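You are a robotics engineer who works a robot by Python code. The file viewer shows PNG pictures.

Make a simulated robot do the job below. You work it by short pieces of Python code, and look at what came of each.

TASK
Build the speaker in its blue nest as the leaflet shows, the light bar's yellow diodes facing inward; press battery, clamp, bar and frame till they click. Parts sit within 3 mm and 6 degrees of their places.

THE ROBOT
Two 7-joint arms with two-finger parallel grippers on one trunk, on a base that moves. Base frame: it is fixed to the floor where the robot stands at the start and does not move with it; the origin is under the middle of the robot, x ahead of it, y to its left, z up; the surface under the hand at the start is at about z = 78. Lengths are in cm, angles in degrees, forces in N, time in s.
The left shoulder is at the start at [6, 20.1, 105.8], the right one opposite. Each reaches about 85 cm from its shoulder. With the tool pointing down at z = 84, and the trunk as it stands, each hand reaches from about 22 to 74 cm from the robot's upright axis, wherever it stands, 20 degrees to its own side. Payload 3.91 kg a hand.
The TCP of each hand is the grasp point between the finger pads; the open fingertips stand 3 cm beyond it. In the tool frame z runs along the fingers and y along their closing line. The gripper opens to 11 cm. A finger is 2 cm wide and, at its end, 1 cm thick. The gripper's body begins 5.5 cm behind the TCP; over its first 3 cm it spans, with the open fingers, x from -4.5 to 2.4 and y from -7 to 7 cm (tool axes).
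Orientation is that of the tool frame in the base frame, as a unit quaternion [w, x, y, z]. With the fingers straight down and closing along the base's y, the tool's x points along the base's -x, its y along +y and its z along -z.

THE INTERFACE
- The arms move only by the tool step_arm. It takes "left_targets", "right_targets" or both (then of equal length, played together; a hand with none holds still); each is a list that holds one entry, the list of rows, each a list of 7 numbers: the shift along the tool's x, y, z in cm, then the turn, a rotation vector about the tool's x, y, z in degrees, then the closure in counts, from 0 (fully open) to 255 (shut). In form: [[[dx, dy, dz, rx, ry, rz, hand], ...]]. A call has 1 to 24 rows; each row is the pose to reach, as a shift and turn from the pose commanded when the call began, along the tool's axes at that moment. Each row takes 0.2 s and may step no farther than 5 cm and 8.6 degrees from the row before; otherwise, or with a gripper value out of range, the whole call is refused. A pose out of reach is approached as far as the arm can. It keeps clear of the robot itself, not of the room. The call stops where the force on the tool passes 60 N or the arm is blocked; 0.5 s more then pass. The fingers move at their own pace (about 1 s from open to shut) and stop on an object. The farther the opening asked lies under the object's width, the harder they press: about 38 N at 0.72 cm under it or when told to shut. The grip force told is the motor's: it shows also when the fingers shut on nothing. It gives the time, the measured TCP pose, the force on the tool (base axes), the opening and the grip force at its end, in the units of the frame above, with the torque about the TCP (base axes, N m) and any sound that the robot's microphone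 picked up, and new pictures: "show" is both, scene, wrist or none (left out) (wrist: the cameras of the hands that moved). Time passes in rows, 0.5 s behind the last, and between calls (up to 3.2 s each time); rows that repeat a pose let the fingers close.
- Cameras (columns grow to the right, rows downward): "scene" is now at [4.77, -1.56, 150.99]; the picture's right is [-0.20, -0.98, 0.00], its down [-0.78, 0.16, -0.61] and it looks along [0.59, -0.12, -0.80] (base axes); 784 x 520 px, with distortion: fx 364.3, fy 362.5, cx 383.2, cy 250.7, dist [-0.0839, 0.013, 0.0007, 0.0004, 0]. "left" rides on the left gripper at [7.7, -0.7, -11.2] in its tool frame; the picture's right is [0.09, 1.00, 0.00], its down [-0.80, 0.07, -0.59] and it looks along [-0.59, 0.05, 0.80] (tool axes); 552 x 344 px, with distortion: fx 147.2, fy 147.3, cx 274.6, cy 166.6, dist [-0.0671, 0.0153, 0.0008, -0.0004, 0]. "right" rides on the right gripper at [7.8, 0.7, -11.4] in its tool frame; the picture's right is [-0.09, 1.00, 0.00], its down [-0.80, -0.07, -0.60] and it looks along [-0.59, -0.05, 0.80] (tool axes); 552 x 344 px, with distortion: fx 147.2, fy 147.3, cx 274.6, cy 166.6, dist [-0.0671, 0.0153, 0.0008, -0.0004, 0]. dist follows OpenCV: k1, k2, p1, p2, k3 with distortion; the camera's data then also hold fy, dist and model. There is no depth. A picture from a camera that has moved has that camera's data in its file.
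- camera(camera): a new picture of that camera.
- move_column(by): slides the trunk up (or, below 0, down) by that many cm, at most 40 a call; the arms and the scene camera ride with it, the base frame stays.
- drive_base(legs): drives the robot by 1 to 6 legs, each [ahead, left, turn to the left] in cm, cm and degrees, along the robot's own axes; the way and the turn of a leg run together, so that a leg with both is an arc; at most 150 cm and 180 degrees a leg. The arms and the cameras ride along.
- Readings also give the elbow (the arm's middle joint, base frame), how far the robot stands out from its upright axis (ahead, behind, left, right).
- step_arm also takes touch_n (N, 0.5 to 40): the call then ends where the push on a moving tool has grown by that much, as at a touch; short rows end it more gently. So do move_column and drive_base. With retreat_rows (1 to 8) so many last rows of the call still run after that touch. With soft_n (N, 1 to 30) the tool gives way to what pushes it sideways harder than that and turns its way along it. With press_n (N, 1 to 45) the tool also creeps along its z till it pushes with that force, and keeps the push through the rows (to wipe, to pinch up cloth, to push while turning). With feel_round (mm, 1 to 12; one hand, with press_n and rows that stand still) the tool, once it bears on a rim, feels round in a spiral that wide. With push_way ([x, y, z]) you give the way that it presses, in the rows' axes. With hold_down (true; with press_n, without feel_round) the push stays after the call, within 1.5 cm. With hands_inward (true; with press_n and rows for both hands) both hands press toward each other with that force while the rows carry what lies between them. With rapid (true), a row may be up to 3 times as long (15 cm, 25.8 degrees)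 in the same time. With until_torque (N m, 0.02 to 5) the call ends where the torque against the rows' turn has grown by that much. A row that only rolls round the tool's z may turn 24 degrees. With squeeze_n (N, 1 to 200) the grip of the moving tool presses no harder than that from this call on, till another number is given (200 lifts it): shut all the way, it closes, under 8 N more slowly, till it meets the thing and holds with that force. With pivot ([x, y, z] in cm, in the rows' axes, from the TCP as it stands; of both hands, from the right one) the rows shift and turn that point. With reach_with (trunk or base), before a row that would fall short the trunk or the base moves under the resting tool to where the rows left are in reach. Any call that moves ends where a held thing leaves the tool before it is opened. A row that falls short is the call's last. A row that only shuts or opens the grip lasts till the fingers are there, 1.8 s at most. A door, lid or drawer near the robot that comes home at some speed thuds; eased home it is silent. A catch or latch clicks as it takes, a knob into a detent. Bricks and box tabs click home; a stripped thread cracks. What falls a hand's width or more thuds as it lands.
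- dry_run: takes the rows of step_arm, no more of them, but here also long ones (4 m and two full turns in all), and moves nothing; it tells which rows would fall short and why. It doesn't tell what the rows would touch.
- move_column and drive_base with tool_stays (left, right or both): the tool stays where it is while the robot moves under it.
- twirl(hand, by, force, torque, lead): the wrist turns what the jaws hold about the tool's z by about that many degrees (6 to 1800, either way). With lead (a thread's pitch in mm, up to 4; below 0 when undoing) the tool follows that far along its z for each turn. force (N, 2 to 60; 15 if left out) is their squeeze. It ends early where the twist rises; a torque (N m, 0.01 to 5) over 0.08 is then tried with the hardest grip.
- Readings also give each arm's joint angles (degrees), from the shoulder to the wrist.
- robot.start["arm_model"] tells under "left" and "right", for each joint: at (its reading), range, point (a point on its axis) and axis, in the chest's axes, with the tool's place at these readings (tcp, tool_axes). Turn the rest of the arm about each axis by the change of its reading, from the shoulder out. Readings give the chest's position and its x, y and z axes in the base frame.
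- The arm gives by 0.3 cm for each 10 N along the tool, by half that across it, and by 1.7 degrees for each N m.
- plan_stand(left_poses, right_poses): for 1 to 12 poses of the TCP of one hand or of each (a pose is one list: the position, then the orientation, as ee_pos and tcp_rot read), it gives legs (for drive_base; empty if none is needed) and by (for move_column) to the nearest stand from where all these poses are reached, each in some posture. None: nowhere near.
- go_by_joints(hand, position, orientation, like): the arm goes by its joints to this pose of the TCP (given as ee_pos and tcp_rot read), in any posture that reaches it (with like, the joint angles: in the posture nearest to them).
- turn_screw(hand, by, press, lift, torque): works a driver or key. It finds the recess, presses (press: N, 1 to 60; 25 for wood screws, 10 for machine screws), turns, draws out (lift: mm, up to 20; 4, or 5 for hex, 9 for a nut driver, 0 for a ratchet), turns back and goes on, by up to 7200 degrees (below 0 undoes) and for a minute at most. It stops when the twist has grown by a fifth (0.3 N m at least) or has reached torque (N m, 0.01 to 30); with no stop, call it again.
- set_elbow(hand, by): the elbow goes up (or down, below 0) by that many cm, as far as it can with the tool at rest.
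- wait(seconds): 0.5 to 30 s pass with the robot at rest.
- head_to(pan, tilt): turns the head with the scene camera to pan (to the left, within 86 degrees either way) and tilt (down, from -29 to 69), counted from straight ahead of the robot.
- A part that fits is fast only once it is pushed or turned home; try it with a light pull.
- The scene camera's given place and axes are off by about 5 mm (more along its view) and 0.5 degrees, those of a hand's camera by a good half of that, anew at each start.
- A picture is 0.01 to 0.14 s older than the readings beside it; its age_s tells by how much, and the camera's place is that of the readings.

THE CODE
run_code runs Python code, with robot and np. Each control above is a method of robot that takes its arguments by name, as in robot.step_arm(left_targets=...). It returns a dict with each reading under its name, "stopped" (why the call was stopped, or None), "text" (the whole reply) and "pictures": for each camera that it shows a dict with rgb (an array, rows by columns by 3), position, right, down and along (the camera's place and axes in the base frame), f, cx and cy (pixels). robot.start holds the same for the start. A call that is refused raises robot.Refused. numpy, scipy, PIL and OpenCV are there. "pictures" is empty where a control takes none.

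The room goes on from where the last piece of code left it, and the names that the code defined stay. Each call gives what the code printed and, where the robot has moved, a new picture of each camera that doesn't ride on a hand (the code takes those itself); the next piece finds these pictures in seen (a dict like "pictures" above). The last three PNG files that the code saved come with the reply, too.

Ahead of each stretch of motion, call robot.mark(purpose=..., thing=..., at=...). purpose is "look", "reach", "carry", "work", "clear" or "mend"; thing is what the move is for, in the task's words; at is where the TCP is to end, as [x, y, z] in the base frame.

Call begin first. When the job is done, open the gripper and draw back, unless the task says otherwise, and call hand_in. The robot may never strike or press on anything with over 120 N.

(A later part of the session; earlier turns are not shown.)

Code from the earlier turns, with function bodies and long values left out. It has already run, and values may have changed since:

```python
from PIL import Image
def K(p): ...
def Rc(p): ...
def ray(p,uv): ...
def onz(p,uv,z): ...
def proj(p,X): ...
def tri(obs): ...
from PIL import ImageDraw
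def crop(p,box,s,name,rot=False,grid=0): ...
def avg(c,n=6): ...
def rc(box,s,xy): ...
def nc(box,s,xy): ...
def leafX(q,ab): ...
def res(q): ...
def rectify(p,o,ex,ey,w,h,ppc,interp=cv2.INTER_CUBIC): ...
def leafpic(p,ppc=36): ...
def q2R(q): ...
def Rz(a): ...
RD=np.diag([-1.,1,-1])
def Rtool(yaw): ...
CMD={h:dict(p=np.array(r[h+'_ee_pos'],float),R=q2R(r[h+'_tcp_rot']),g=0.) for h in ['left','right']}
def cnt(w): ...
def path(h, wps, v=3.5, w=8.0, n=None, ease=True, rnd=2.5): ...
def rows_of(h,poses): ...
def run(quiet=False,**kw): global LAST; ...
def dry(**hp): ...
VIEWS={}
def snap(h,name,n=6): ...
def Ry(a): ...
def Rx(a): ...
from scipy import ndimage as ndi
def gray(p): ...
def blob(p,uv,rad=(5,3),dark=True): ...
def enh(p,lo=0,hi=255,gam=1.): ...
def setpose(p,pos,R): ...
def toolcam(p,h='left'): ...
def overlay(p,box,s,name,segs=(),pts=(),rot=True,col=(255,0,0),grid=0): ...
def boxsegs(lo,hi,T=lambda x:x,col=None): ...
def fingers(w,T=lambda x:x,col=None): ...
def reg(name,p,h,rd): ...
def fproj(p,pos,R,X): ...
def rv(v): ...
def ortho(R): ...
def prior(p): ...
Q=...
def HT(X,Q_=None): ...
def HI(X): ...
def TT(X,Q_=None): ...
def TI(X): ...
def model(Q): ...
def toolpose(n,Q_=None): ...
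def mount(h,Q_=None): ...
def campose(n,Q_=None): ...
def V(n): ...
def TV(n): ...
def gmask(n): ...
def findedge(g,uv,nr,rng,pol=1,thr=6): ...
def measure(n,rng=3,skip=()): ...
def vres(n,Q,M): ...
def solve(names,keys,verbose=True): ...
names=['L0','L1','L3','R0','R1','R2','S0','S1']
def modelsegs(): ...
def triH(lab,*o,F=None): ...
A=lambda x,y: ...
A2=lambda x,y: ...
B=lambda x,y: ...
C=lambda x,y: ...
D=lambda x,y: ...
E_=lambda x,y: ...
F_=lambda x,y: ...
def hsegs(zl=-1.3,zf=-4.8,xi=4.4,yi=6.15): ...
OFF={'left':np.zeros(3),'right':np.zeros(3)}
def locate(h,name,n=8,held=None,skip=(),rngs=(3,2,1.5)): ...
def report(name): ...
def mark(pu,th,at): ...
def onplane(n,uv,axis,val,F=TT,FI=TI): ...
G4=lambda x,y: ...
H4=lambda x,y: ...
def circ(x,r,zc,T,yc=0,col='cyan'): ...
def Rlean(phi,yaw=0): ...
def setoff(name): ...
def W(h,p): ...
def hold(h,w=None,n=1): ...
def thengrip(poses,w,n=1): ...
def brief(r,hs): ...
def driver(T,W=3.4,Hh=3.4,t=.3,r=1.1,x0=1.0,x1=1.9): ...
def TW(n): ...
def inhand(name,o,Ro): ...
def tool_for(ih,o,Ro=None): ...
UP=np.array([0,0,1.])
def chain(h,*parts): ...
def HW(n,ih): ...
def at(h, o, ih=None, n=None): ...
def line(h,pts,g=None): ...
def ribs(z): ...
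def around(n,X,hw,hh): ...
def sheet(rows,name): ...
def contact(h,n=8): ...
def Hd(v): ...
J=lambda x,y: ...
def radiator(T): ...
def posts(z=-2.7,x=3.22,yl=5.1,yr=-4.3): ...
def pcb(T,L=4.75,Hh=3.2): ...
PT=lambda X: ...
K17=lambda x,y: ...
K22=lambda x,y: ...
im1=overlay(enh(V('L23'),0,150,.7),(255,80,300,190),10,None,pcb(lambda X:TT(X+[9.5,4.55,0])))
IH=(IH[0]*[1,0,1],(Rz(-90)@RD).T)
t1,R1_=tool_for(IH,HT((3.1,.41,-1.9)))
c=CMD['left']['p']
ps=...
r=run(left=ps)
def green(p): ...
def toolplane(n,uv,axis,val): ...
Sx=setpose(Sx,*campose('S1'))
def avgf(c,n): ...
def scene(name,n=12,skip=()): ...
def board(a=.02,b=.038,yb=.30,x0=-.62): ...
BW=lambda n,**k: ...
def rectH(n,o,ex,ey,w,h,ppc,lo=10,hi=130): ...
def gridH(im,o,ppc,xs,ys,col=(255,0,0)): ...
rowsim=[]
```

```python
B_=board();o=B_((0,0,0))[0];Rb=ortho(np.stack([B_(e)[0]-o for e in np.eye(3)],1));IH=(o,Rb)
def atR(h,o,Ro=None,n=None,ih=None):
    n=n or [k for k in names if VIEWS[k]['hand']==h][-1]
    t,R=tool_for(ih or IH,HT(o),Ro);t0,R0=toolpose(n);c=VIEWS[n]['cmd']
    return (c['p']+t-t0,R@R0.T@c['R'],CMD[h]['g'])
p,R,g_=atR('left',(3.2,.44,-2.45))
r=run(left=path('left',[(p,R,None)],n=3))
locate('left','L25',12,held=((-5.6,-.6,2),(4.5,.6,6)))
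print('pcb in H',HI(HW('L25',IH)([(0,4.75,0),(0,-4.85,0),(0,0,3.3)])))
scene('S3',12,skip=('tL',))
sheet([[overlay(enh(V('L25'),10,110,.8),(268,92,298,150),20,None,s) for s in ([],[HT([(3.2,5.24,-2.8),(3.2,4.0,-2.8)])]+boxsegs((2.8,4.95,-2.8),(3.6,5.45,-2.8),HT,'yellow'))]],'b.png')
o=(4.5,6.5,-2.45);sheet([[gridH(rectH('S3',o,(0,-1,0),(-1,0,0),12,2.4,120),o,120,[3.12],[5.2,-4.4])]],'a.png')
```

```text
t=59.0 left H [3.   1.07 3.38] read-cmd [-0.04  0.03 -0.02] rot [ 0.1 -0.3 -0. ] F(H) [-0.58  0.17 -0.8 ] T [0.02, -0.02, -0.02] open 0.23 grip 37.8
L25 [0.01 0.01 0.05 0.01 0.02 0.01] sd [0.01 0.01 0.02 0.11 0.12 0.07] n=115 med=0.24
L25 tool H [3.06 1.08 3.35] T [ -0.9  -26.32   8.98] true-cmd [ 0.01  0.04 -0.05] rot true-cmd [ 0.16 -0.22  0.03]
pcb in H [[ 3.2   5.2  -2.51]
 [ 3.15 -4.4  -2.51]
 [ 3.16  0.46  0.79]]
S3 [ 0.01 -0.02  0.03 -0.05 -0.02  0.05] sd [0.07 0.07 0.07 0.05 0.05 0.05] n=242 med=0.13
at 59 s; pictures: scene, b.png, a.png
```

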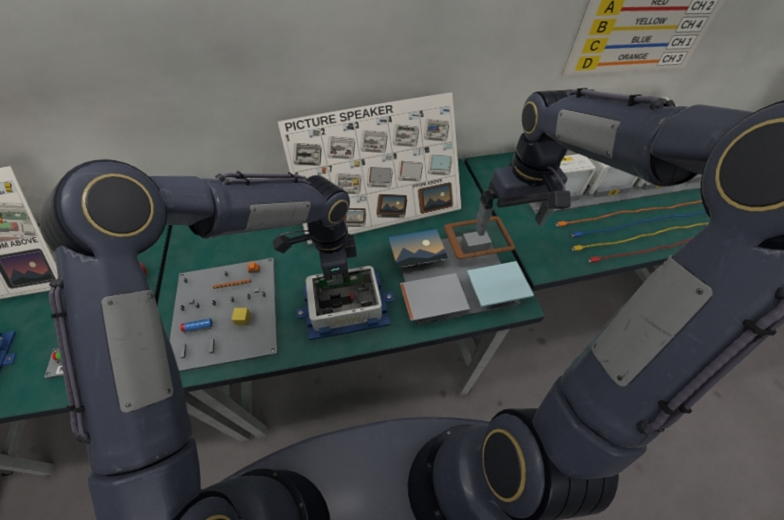

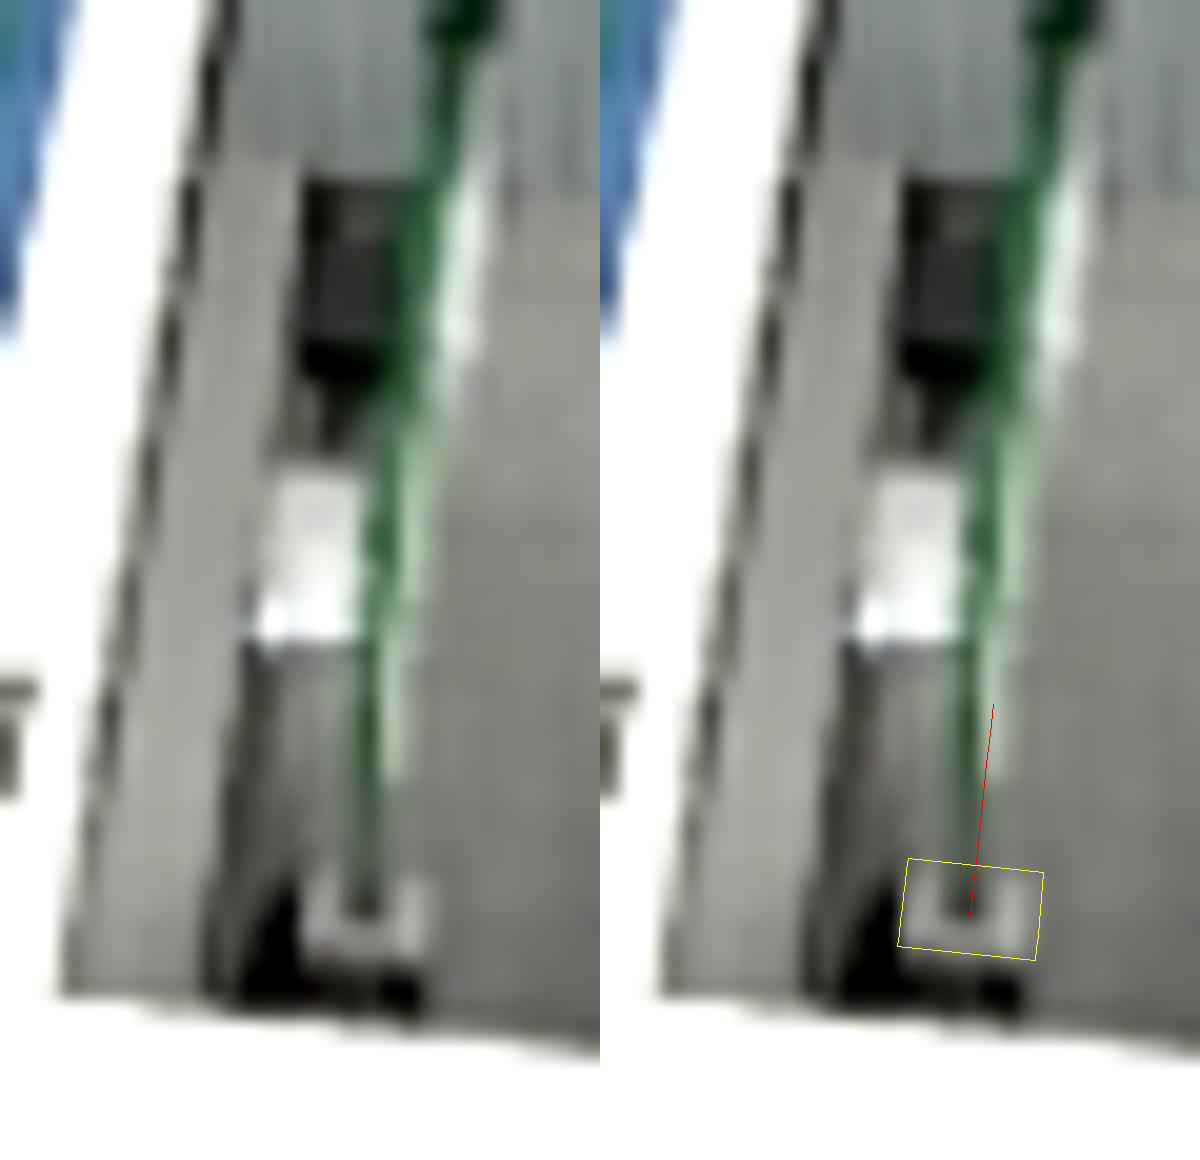

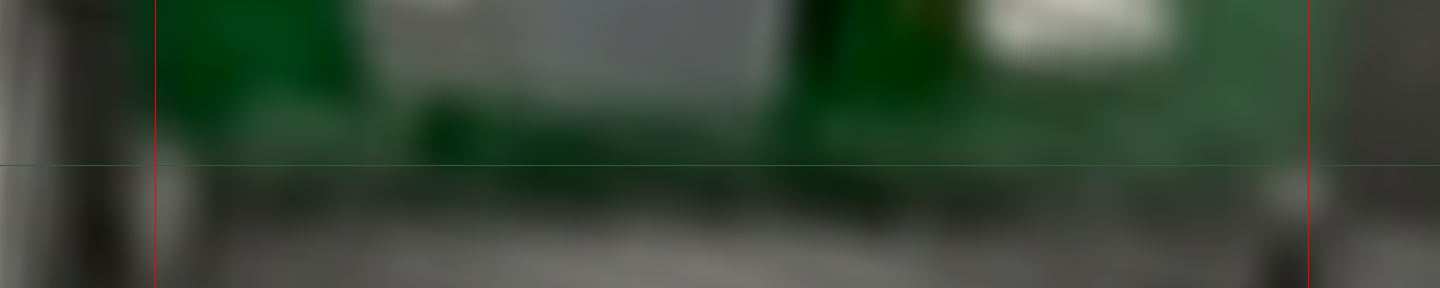

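```python
c=CMD['left'];Rn=Rz(.35)@c['R'];p0=c['p']+Hd((.03,.02,0))
r=run(left=[(p0-k*UP,Rn,c['g']) for k in (.05,.17,.29,.41,.6,.8,1.0)],touch_n=3)
locate('left','L26',8,held=((-5.6,-.6,2),(4.5,.6,6)))
print('pcb in H',HI(HW('L26',IH)([(0,4.75,0),(0,-4.85,0),(0,0,3.3)])))
scene('S4',12,skip=('tL',))
sheet([[overlay(enh(V(n),10,110,.8),(268,92,298,150),16,None,[]) for n in ('L25','L26')]],'b.png')
overlay(enh(V('S4'),0,150,.7),(300,255,385,320),16,'a.png',pcb(HW('L26',IH),Hh=3.3),rot=False)
```

```text
t=60.6 left H [2.99 1.08 2.96] read-cmd [-0.09  0.01  0.56] rot [ 0.18 -0.21  0.22] F(H) [-0.52  0.67  1.  ] T [0.02, -0.03, 0.06] open 0.23 grip 37.9
  !! stopped in row 6 (left hand): the force on the tool changed by as much as was asked; the commanded pose now lies on the row's line, as far along as the tool got ["stopped in row 6 (left hand): the force on the tool changed by as much as was asked; the commanded pose now lies on the row's line, as far along as the tool got"]
L26 [0.08 0.01 0.04 0.   0.01 0.03] sd [0.01 0.01 0.02 0.11 0.12 0.07] n=109 med=0.22
L26 tool H [3.05 1.14 2.93] T [ -0.91 -26.26   8.56] true-cmd [ 0.05  0.07 -0.03] rot true-cmd [ 0.2  -0.16  0.22]
pcb in H [[ 3.14  5.27 -2.94]
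 [ 3.18 -4.33 -2.94]
 [ 3.16  0.52  0.36]]
S4 [ 0.01 -0.02  0.03 -0.05 -0.02  0.06] sd [0.07 0.07 0.07 0.05 0.05 0.05] n=243 med=0.12
at 61 s; pictures: scene, b.png, a.png
```

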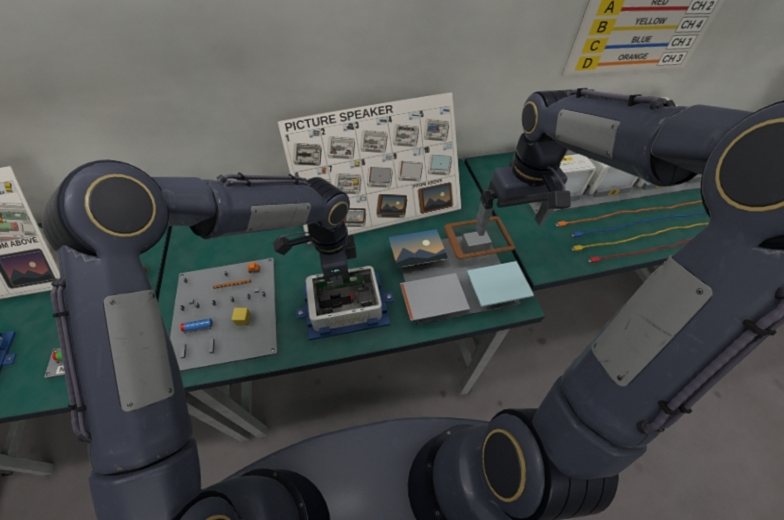

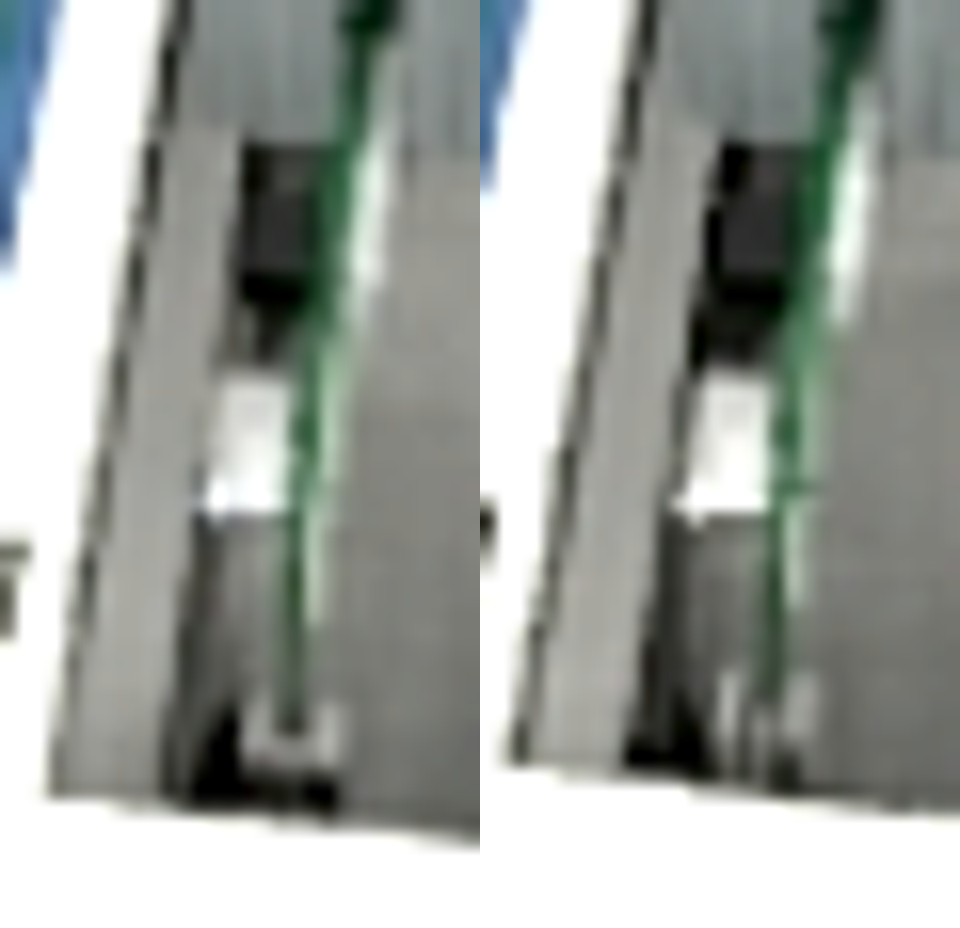

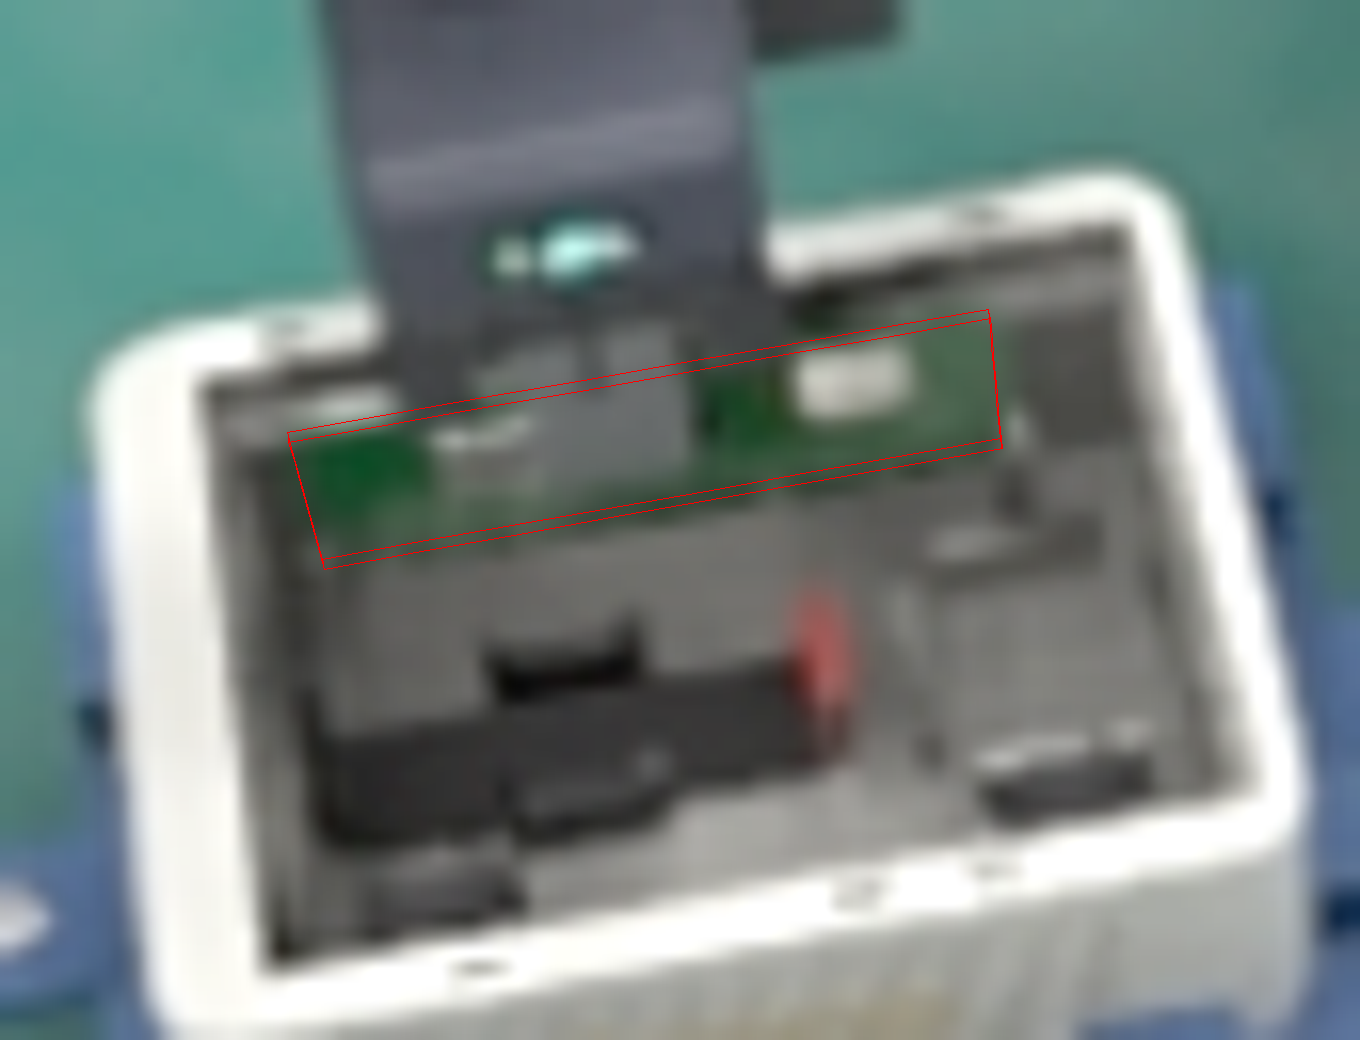

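```python
c=CMD['left'];p0=c['p']+Hd((.07,-.07,0))
r=run(left=line('left',[p0-k*UP for k in (-.08,.02,.14,.26,.4,.55,.55)]),touch_n=3.5)
locate('left','L27',8,held=((-5.6,-.6,2),(4.5,.6,6)))
print('pcb in H',HI(HW('L27',IH)([(0,4.75,0),(0,-4.85,0),(0,0,3.3)])))
scene('S5',12,skip=('tL',))
sheet([[overlay(enh(V(n),10,110,.8),(268,92,298,150),16,None,[]) for n in ('L25','L26','L27')]],'b.png')
overlay(enh(V('S5'),0,150,.7),(300,255,385,320),12,'a.png',pcb(HW('L27',IH),Hh=3.3),rot=False)
```

```text
t=62.1 left H [3.04 1.03 2.8 ] read-cmd [-0.02  0.02  0.39] rot [ 0.18 -0.21  0.22] F(H) [-0.04  0.51  0.4 ] T [-0.02, -0.02, 0.02] open 0.23 grip 37.8
  !! stopped in row 5 (left hand): the force on the tool changed by as much as was asked; the commanded pose now lies on the row's line, as far along as the tool got ["stopped in row 5 (left hand): the force on the tool changed by as much as was asked; the commanded pose now lies on the row's line, as far along as the tool got"]
L27 [0.08 0.01 0.14 0.02 0.03 0.02] sd [0.01 0.01 0.02 0.11 0.12 0.07] n=113 med=0.22
L27 tool H [3.19 1.   2.95] T [ -0.76 -26.39   8.58] true-cmd [ 0.16 -0.    0.15] rot true-cmd [ 0.19 -0.08  0.24]
pcb in H [[ 3.28  5.14 -2.92]
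 [ 3.33 -4.46 -2.92]
 [ 3.3   0.39  0.38]]
S5 [ 0.01 -0.02  0.03 -0.05 -0.02  0.06] sd [0.07 0.07 0.07 0.05 0.05 0.05] n=241 med=0.13
at 62 s; pictures: scene, b.png, a.png
```

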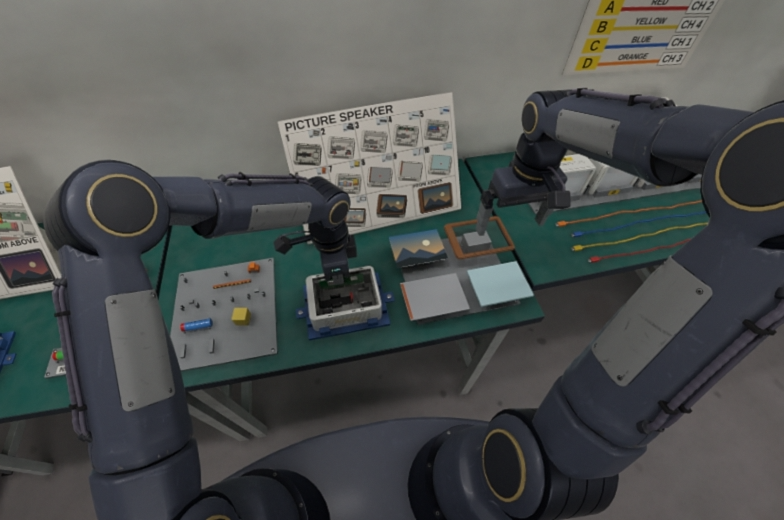

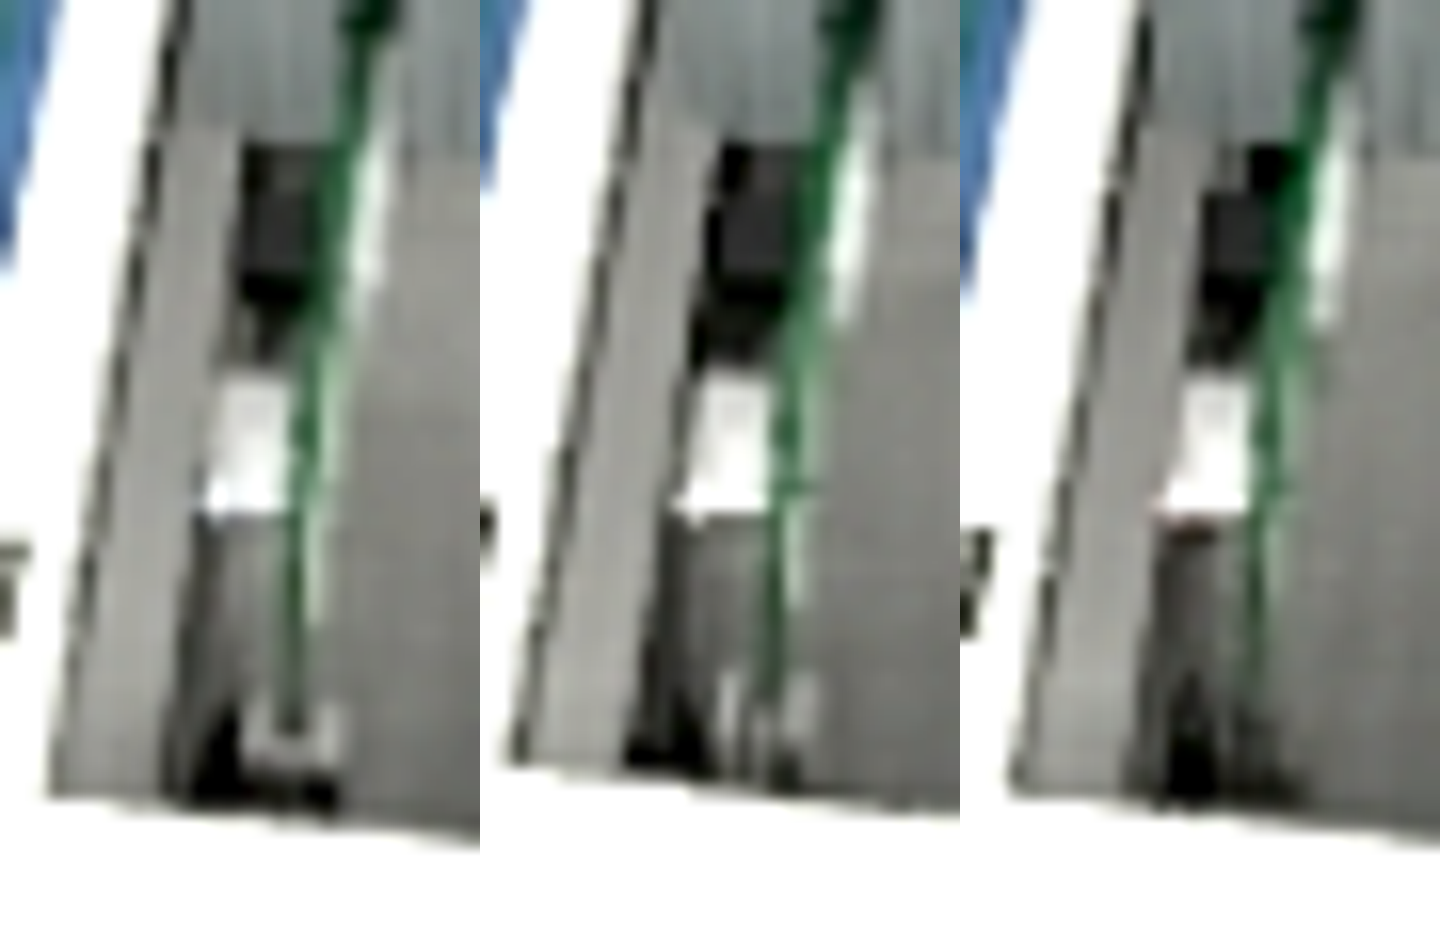

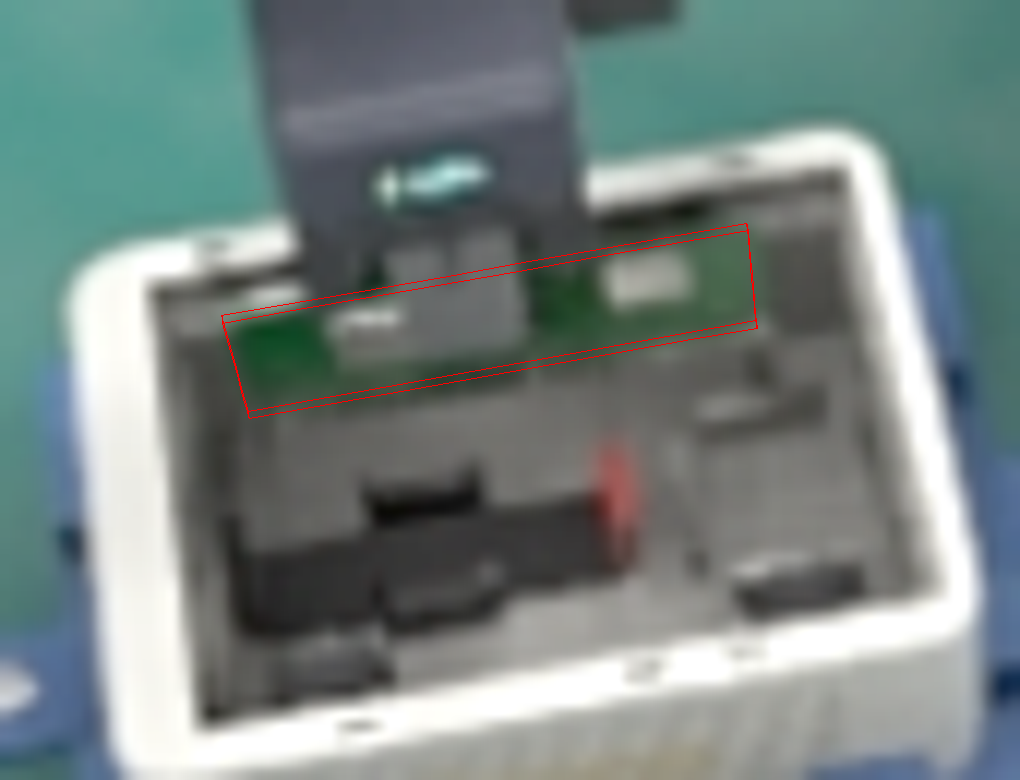

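```python
c=CMD['left'];p0=c['p'].copy()
r=run(left=line('left',[p0+Hd(v) for v in [(-.02,.02,0),(-.04,.04,-.02),(-.06,.05,-.04),(-.08,.06,-.06),(-.08,.06,-.11),(-.08,.06,-.16),(-.08,.06,-.16)]]))
locate('left','L28',8,held=((-5.6,-.6,2),(4.5,.6,6)))
print('pcb in H',HI(HW('L28',IH)([(0,4.75,0),(0,-4.85,0),(0,0,3.3)])))
sheet([[overlay(enh(V(n),10,110,.8),(268,92,298,150),16,None,[]) for n in ('L25','L27','L28')]],'b.png')
```

```text
t=63.6 left H [2.89 1.02 2.79] read-cmd [-0.06 -0.08  0.15] rot [-0.14 -0.23  0.22] F(H) [-0.09  0.11  2.6 ] T [-0.16, 0.0, 0.0] open 0.23 grip 38.3
L28 [ 0.09  0.    0.07  0.02  0.   -0.02] sd [0.01 0.01 0.02 0.11 0.12 0.07] n=112 med=0.19
L28 tool H [3.02 1.06 2.84] T [ -0.94 -26.34   8.47] true-cmd [ 0.06 -0.02  0.2 ] rot true-cmd [-0.08 -0.2   0.2 ]
pcb in H [[ 3.12  5.16 -3.04]
 [ 3.16 -4.44 -3.  ]
 [ 3.13  0.43  0.28]]
at 64 s; pictures: scene, b.png
```

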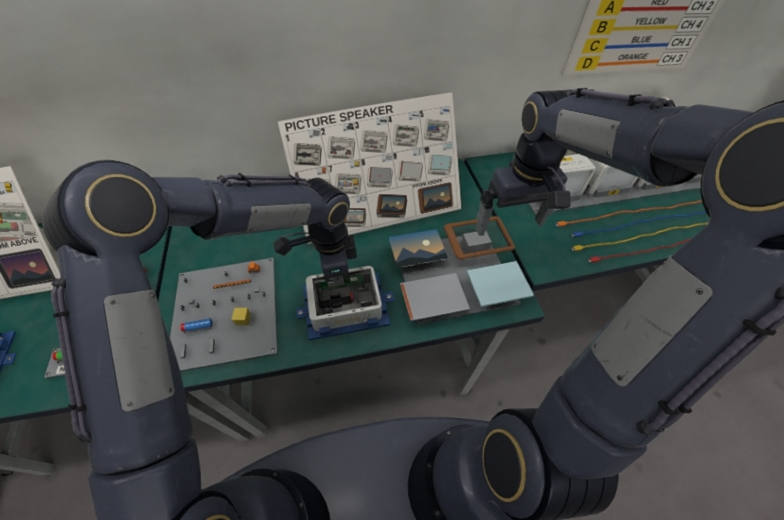

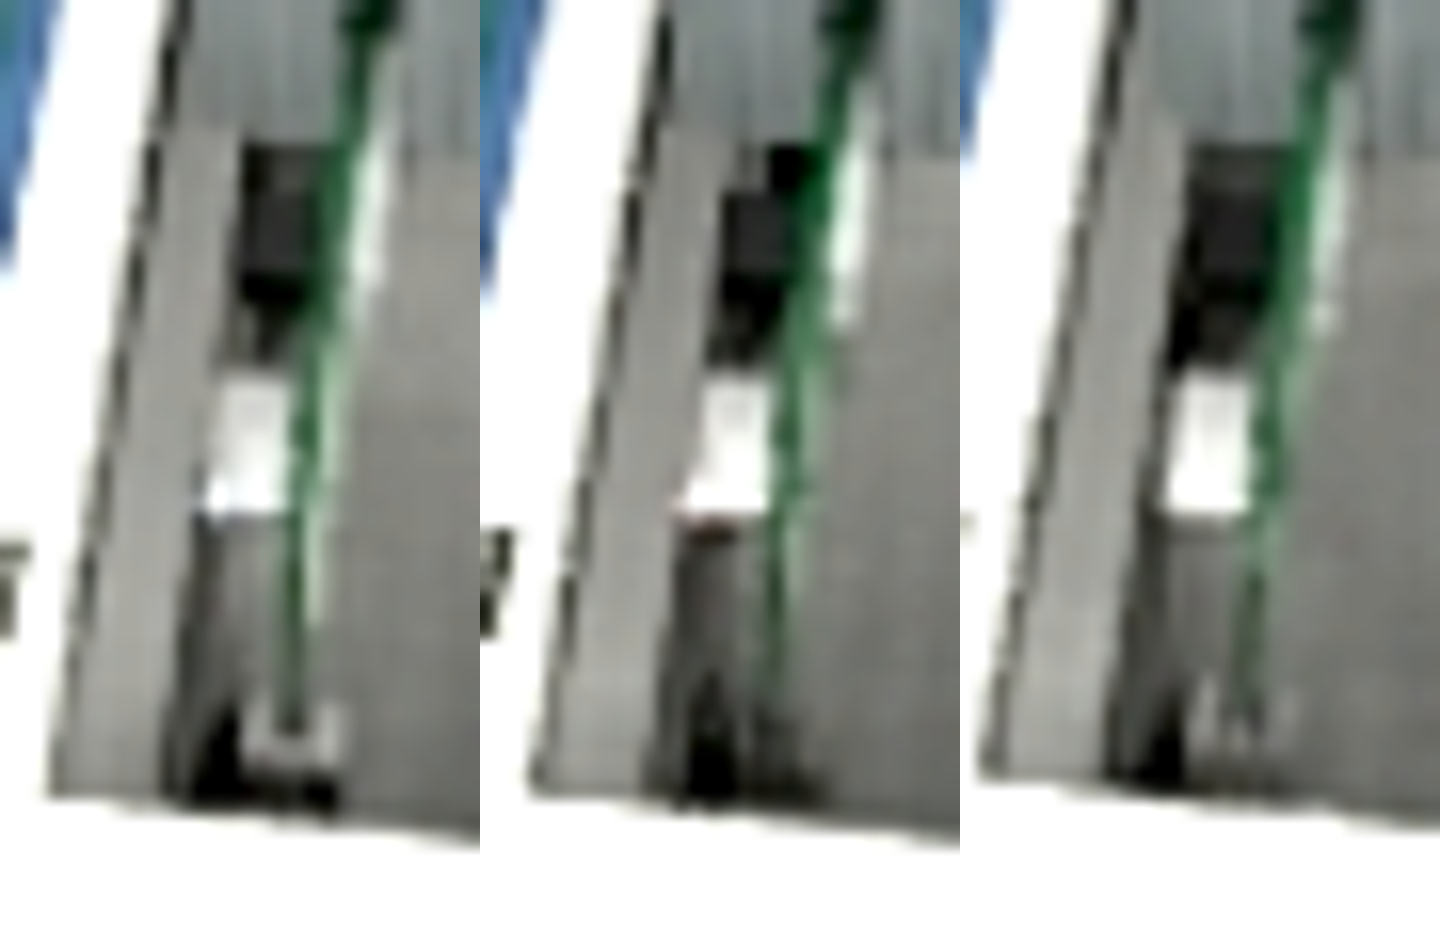

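```python
c=dict(CMD['left']);piv=c['p']+Hd((.1,4.1,0))
def sw(a,dy,dz=0): return (piv+Rz(a)@(c['p']-piv)+Hd((0.02,dy,dz)),Rz(a)@c['R'],c['g'])
free=lambda r:r['left_wrist_force'][2]<1.6 and r['left_wrist_torque'][0]>-.08
for seq in ([sw(0,.04),sw(0,.08)],[sw(.35,.08),sw(.7,.08)],[sw(.2,.08),sw(-.2,.08),sw(-.5,.08),sw(-.8,.08)]):
    r=run(left=seq)
    if free(r): break
locate('left','L29',8,held=((-5.6,-.6,2),(4.5,.6,6)))
print('pcb in H',HI(HW('L29',IH)([(0,4.75,0),(0,-4.85,0),(0,0,3.3)])))
sheet([[overlay(enh(V(n),10,110,.8),(268,92,298,150),16,None,[]) for n in ('L25','L28','L29')]],'b.png')
```

```text
t=64.3 left H [2.98 1.12 2.72] read-cmd [ 0.01 -0.05  0.08] rot [ 0.18 -0.21  0.14] F(H) [ 0.17 -0.22  0.3 ] T [0.02, -0.04, 0.02] open 0.23 grip 38.5
L29 [ 0.04  0.01  0.04 -0.01  0.03  0.06] sd [0.01 0.01 0.02 0.11 0.12 0.07] n=108 med=0.22
L29 tool H [3.07 1.21 2.74] T [ -0.89 -26.19   8.38] true-cmd [0.08 0.05 0.1 ] rot true-cmd [ 0.14 -0.16  0.23]
pcb in H [[ 3.16  5.33 -3.13]
 [ 3.2  -4.27 -3.12]
 [ 3.17  0.58  0.18]]
at 64 s; pictures: scene, b.png
```

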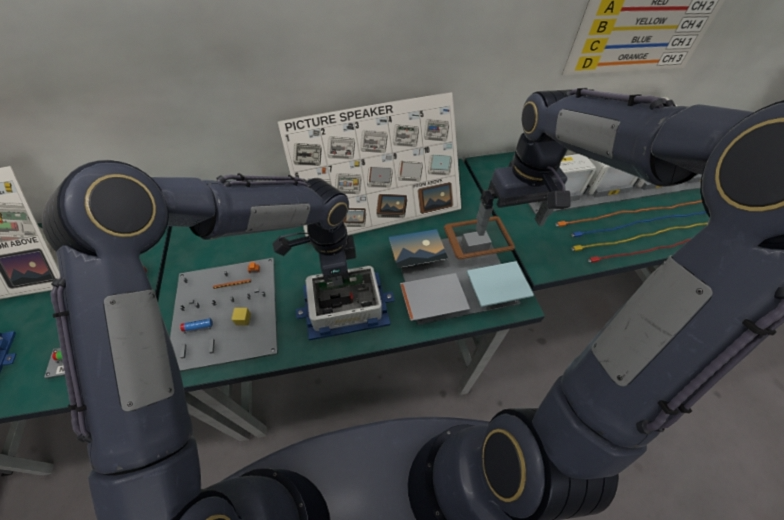

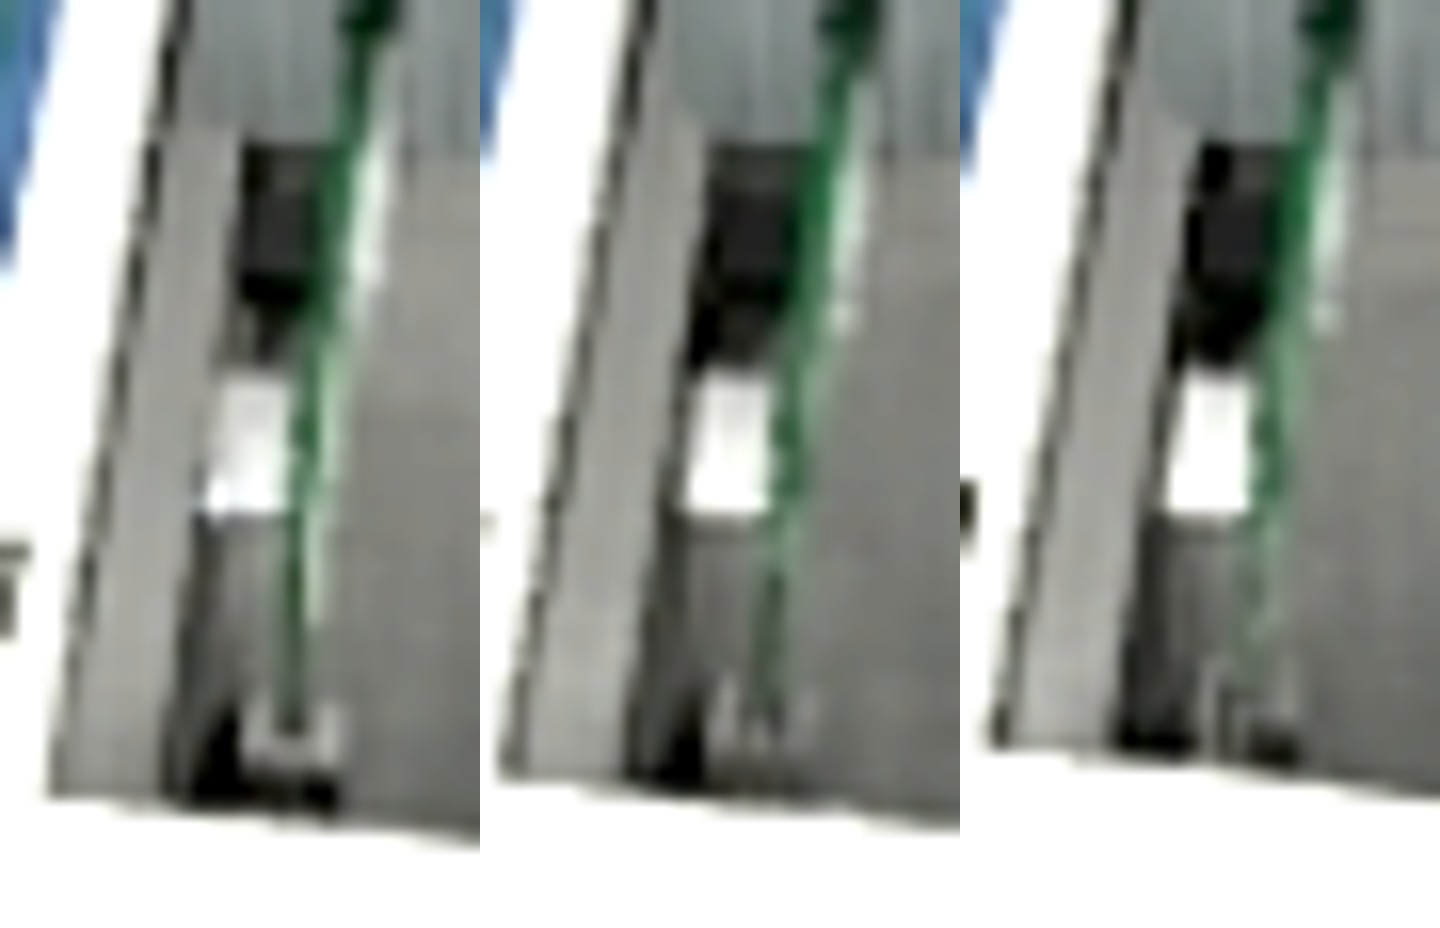

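```python
p0=CMD['left']['p'].copy()
r=run(left=line('left',[p0-k*UP for k in (.15,.3,.42)]),touch_n=4)
assert not r['stopped'] and r['left_wrist_force'][2]<2.2
mark('clear','circuit board',p0+3*UP)
r=run(left=hold('left',1.0))
locate('left','L30',10)
def pcb(T,L=4.8,Hh=3.3): return boxsegs((-.08,-L,0),(.08,L,Hh),T,'red')
overlay(enh(V('L30'),0,170,.7),(170,75,320,190),9,'a.png',pcb(lambda X:HT(X+[3.2,.42,-4.8])))
def cradle():
    return boxsegs((-.5,-1.15,-4.6),(1.25,5.6,-4.6),HT,'red')+boxsegs((-.45,-1.5,-4.8),(1.2,-1.15,-2.75),HT,'yellow')+boxsegs((-.45,5.6,-4.8),(1.2,5.9,-2.75),HT,'yellow')+boxsegs((1.3,1.2,-4.8),(1.75,3.25,-4.0),HT,'cyan')+boxsegs((-1.0,1.2,-4.8),(-.55,3.25,-4.0),HT,'cyan')
sheet([[overlay(enh(V(n),10,110,.7),around(n,HT((.4,2.2,-4)),38,17),10,None,s) for s in ([],cradle())] for n in ['L3','L6','L13']],'b.png')
sheet([[overlay(enh(V(n),10,110,.7),around(n,HT((.4,2.6,-4)),19,34),10,None,s) for n in ['L21','L24','L4','L5']] for s in ([],cradle())],'c.png')
```

```text
t=65.3 left H [2.99 1.13 2.29] read-cmd [ 0.02 -0.03  0.07] rot [ 0.26 -0.13  0.22] F(H) [0.83 0.2  0.6 ] T [0.04, 0.0, -0.02] open 0.23 grip 38.1
t=66.4 left H [3.03 1.17 2.3 ] read-cmd [0.05 0.01 0.08] rot [ 0.26 -0.13  0.22] F(H) [ 0.14 -0.52  0.2 ] T [0.01, -0.03, 0.01] open 1.04 grip 0.0
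  !! None ['left_mean force: [-1.14, -0.1, -0.06]', 'right_mean force: [-0.06, 0.3, 0.07]']
L30 [-0.02 -0.04  0.02  0.    0.02  0.04] sd [0.01 0.01 0.02 0.11 0.12 0.07] n=109 med=0.24
L30 tool H [2.98 1.18 2.35] T [ -0.98 -26.21   7.98] true-cmd [-0.    0.01  0.13] rot true-cmd [ 0.28 -0.1   0.29]
at 66 s; pictures: scene, a.png, b.png, c.png
```

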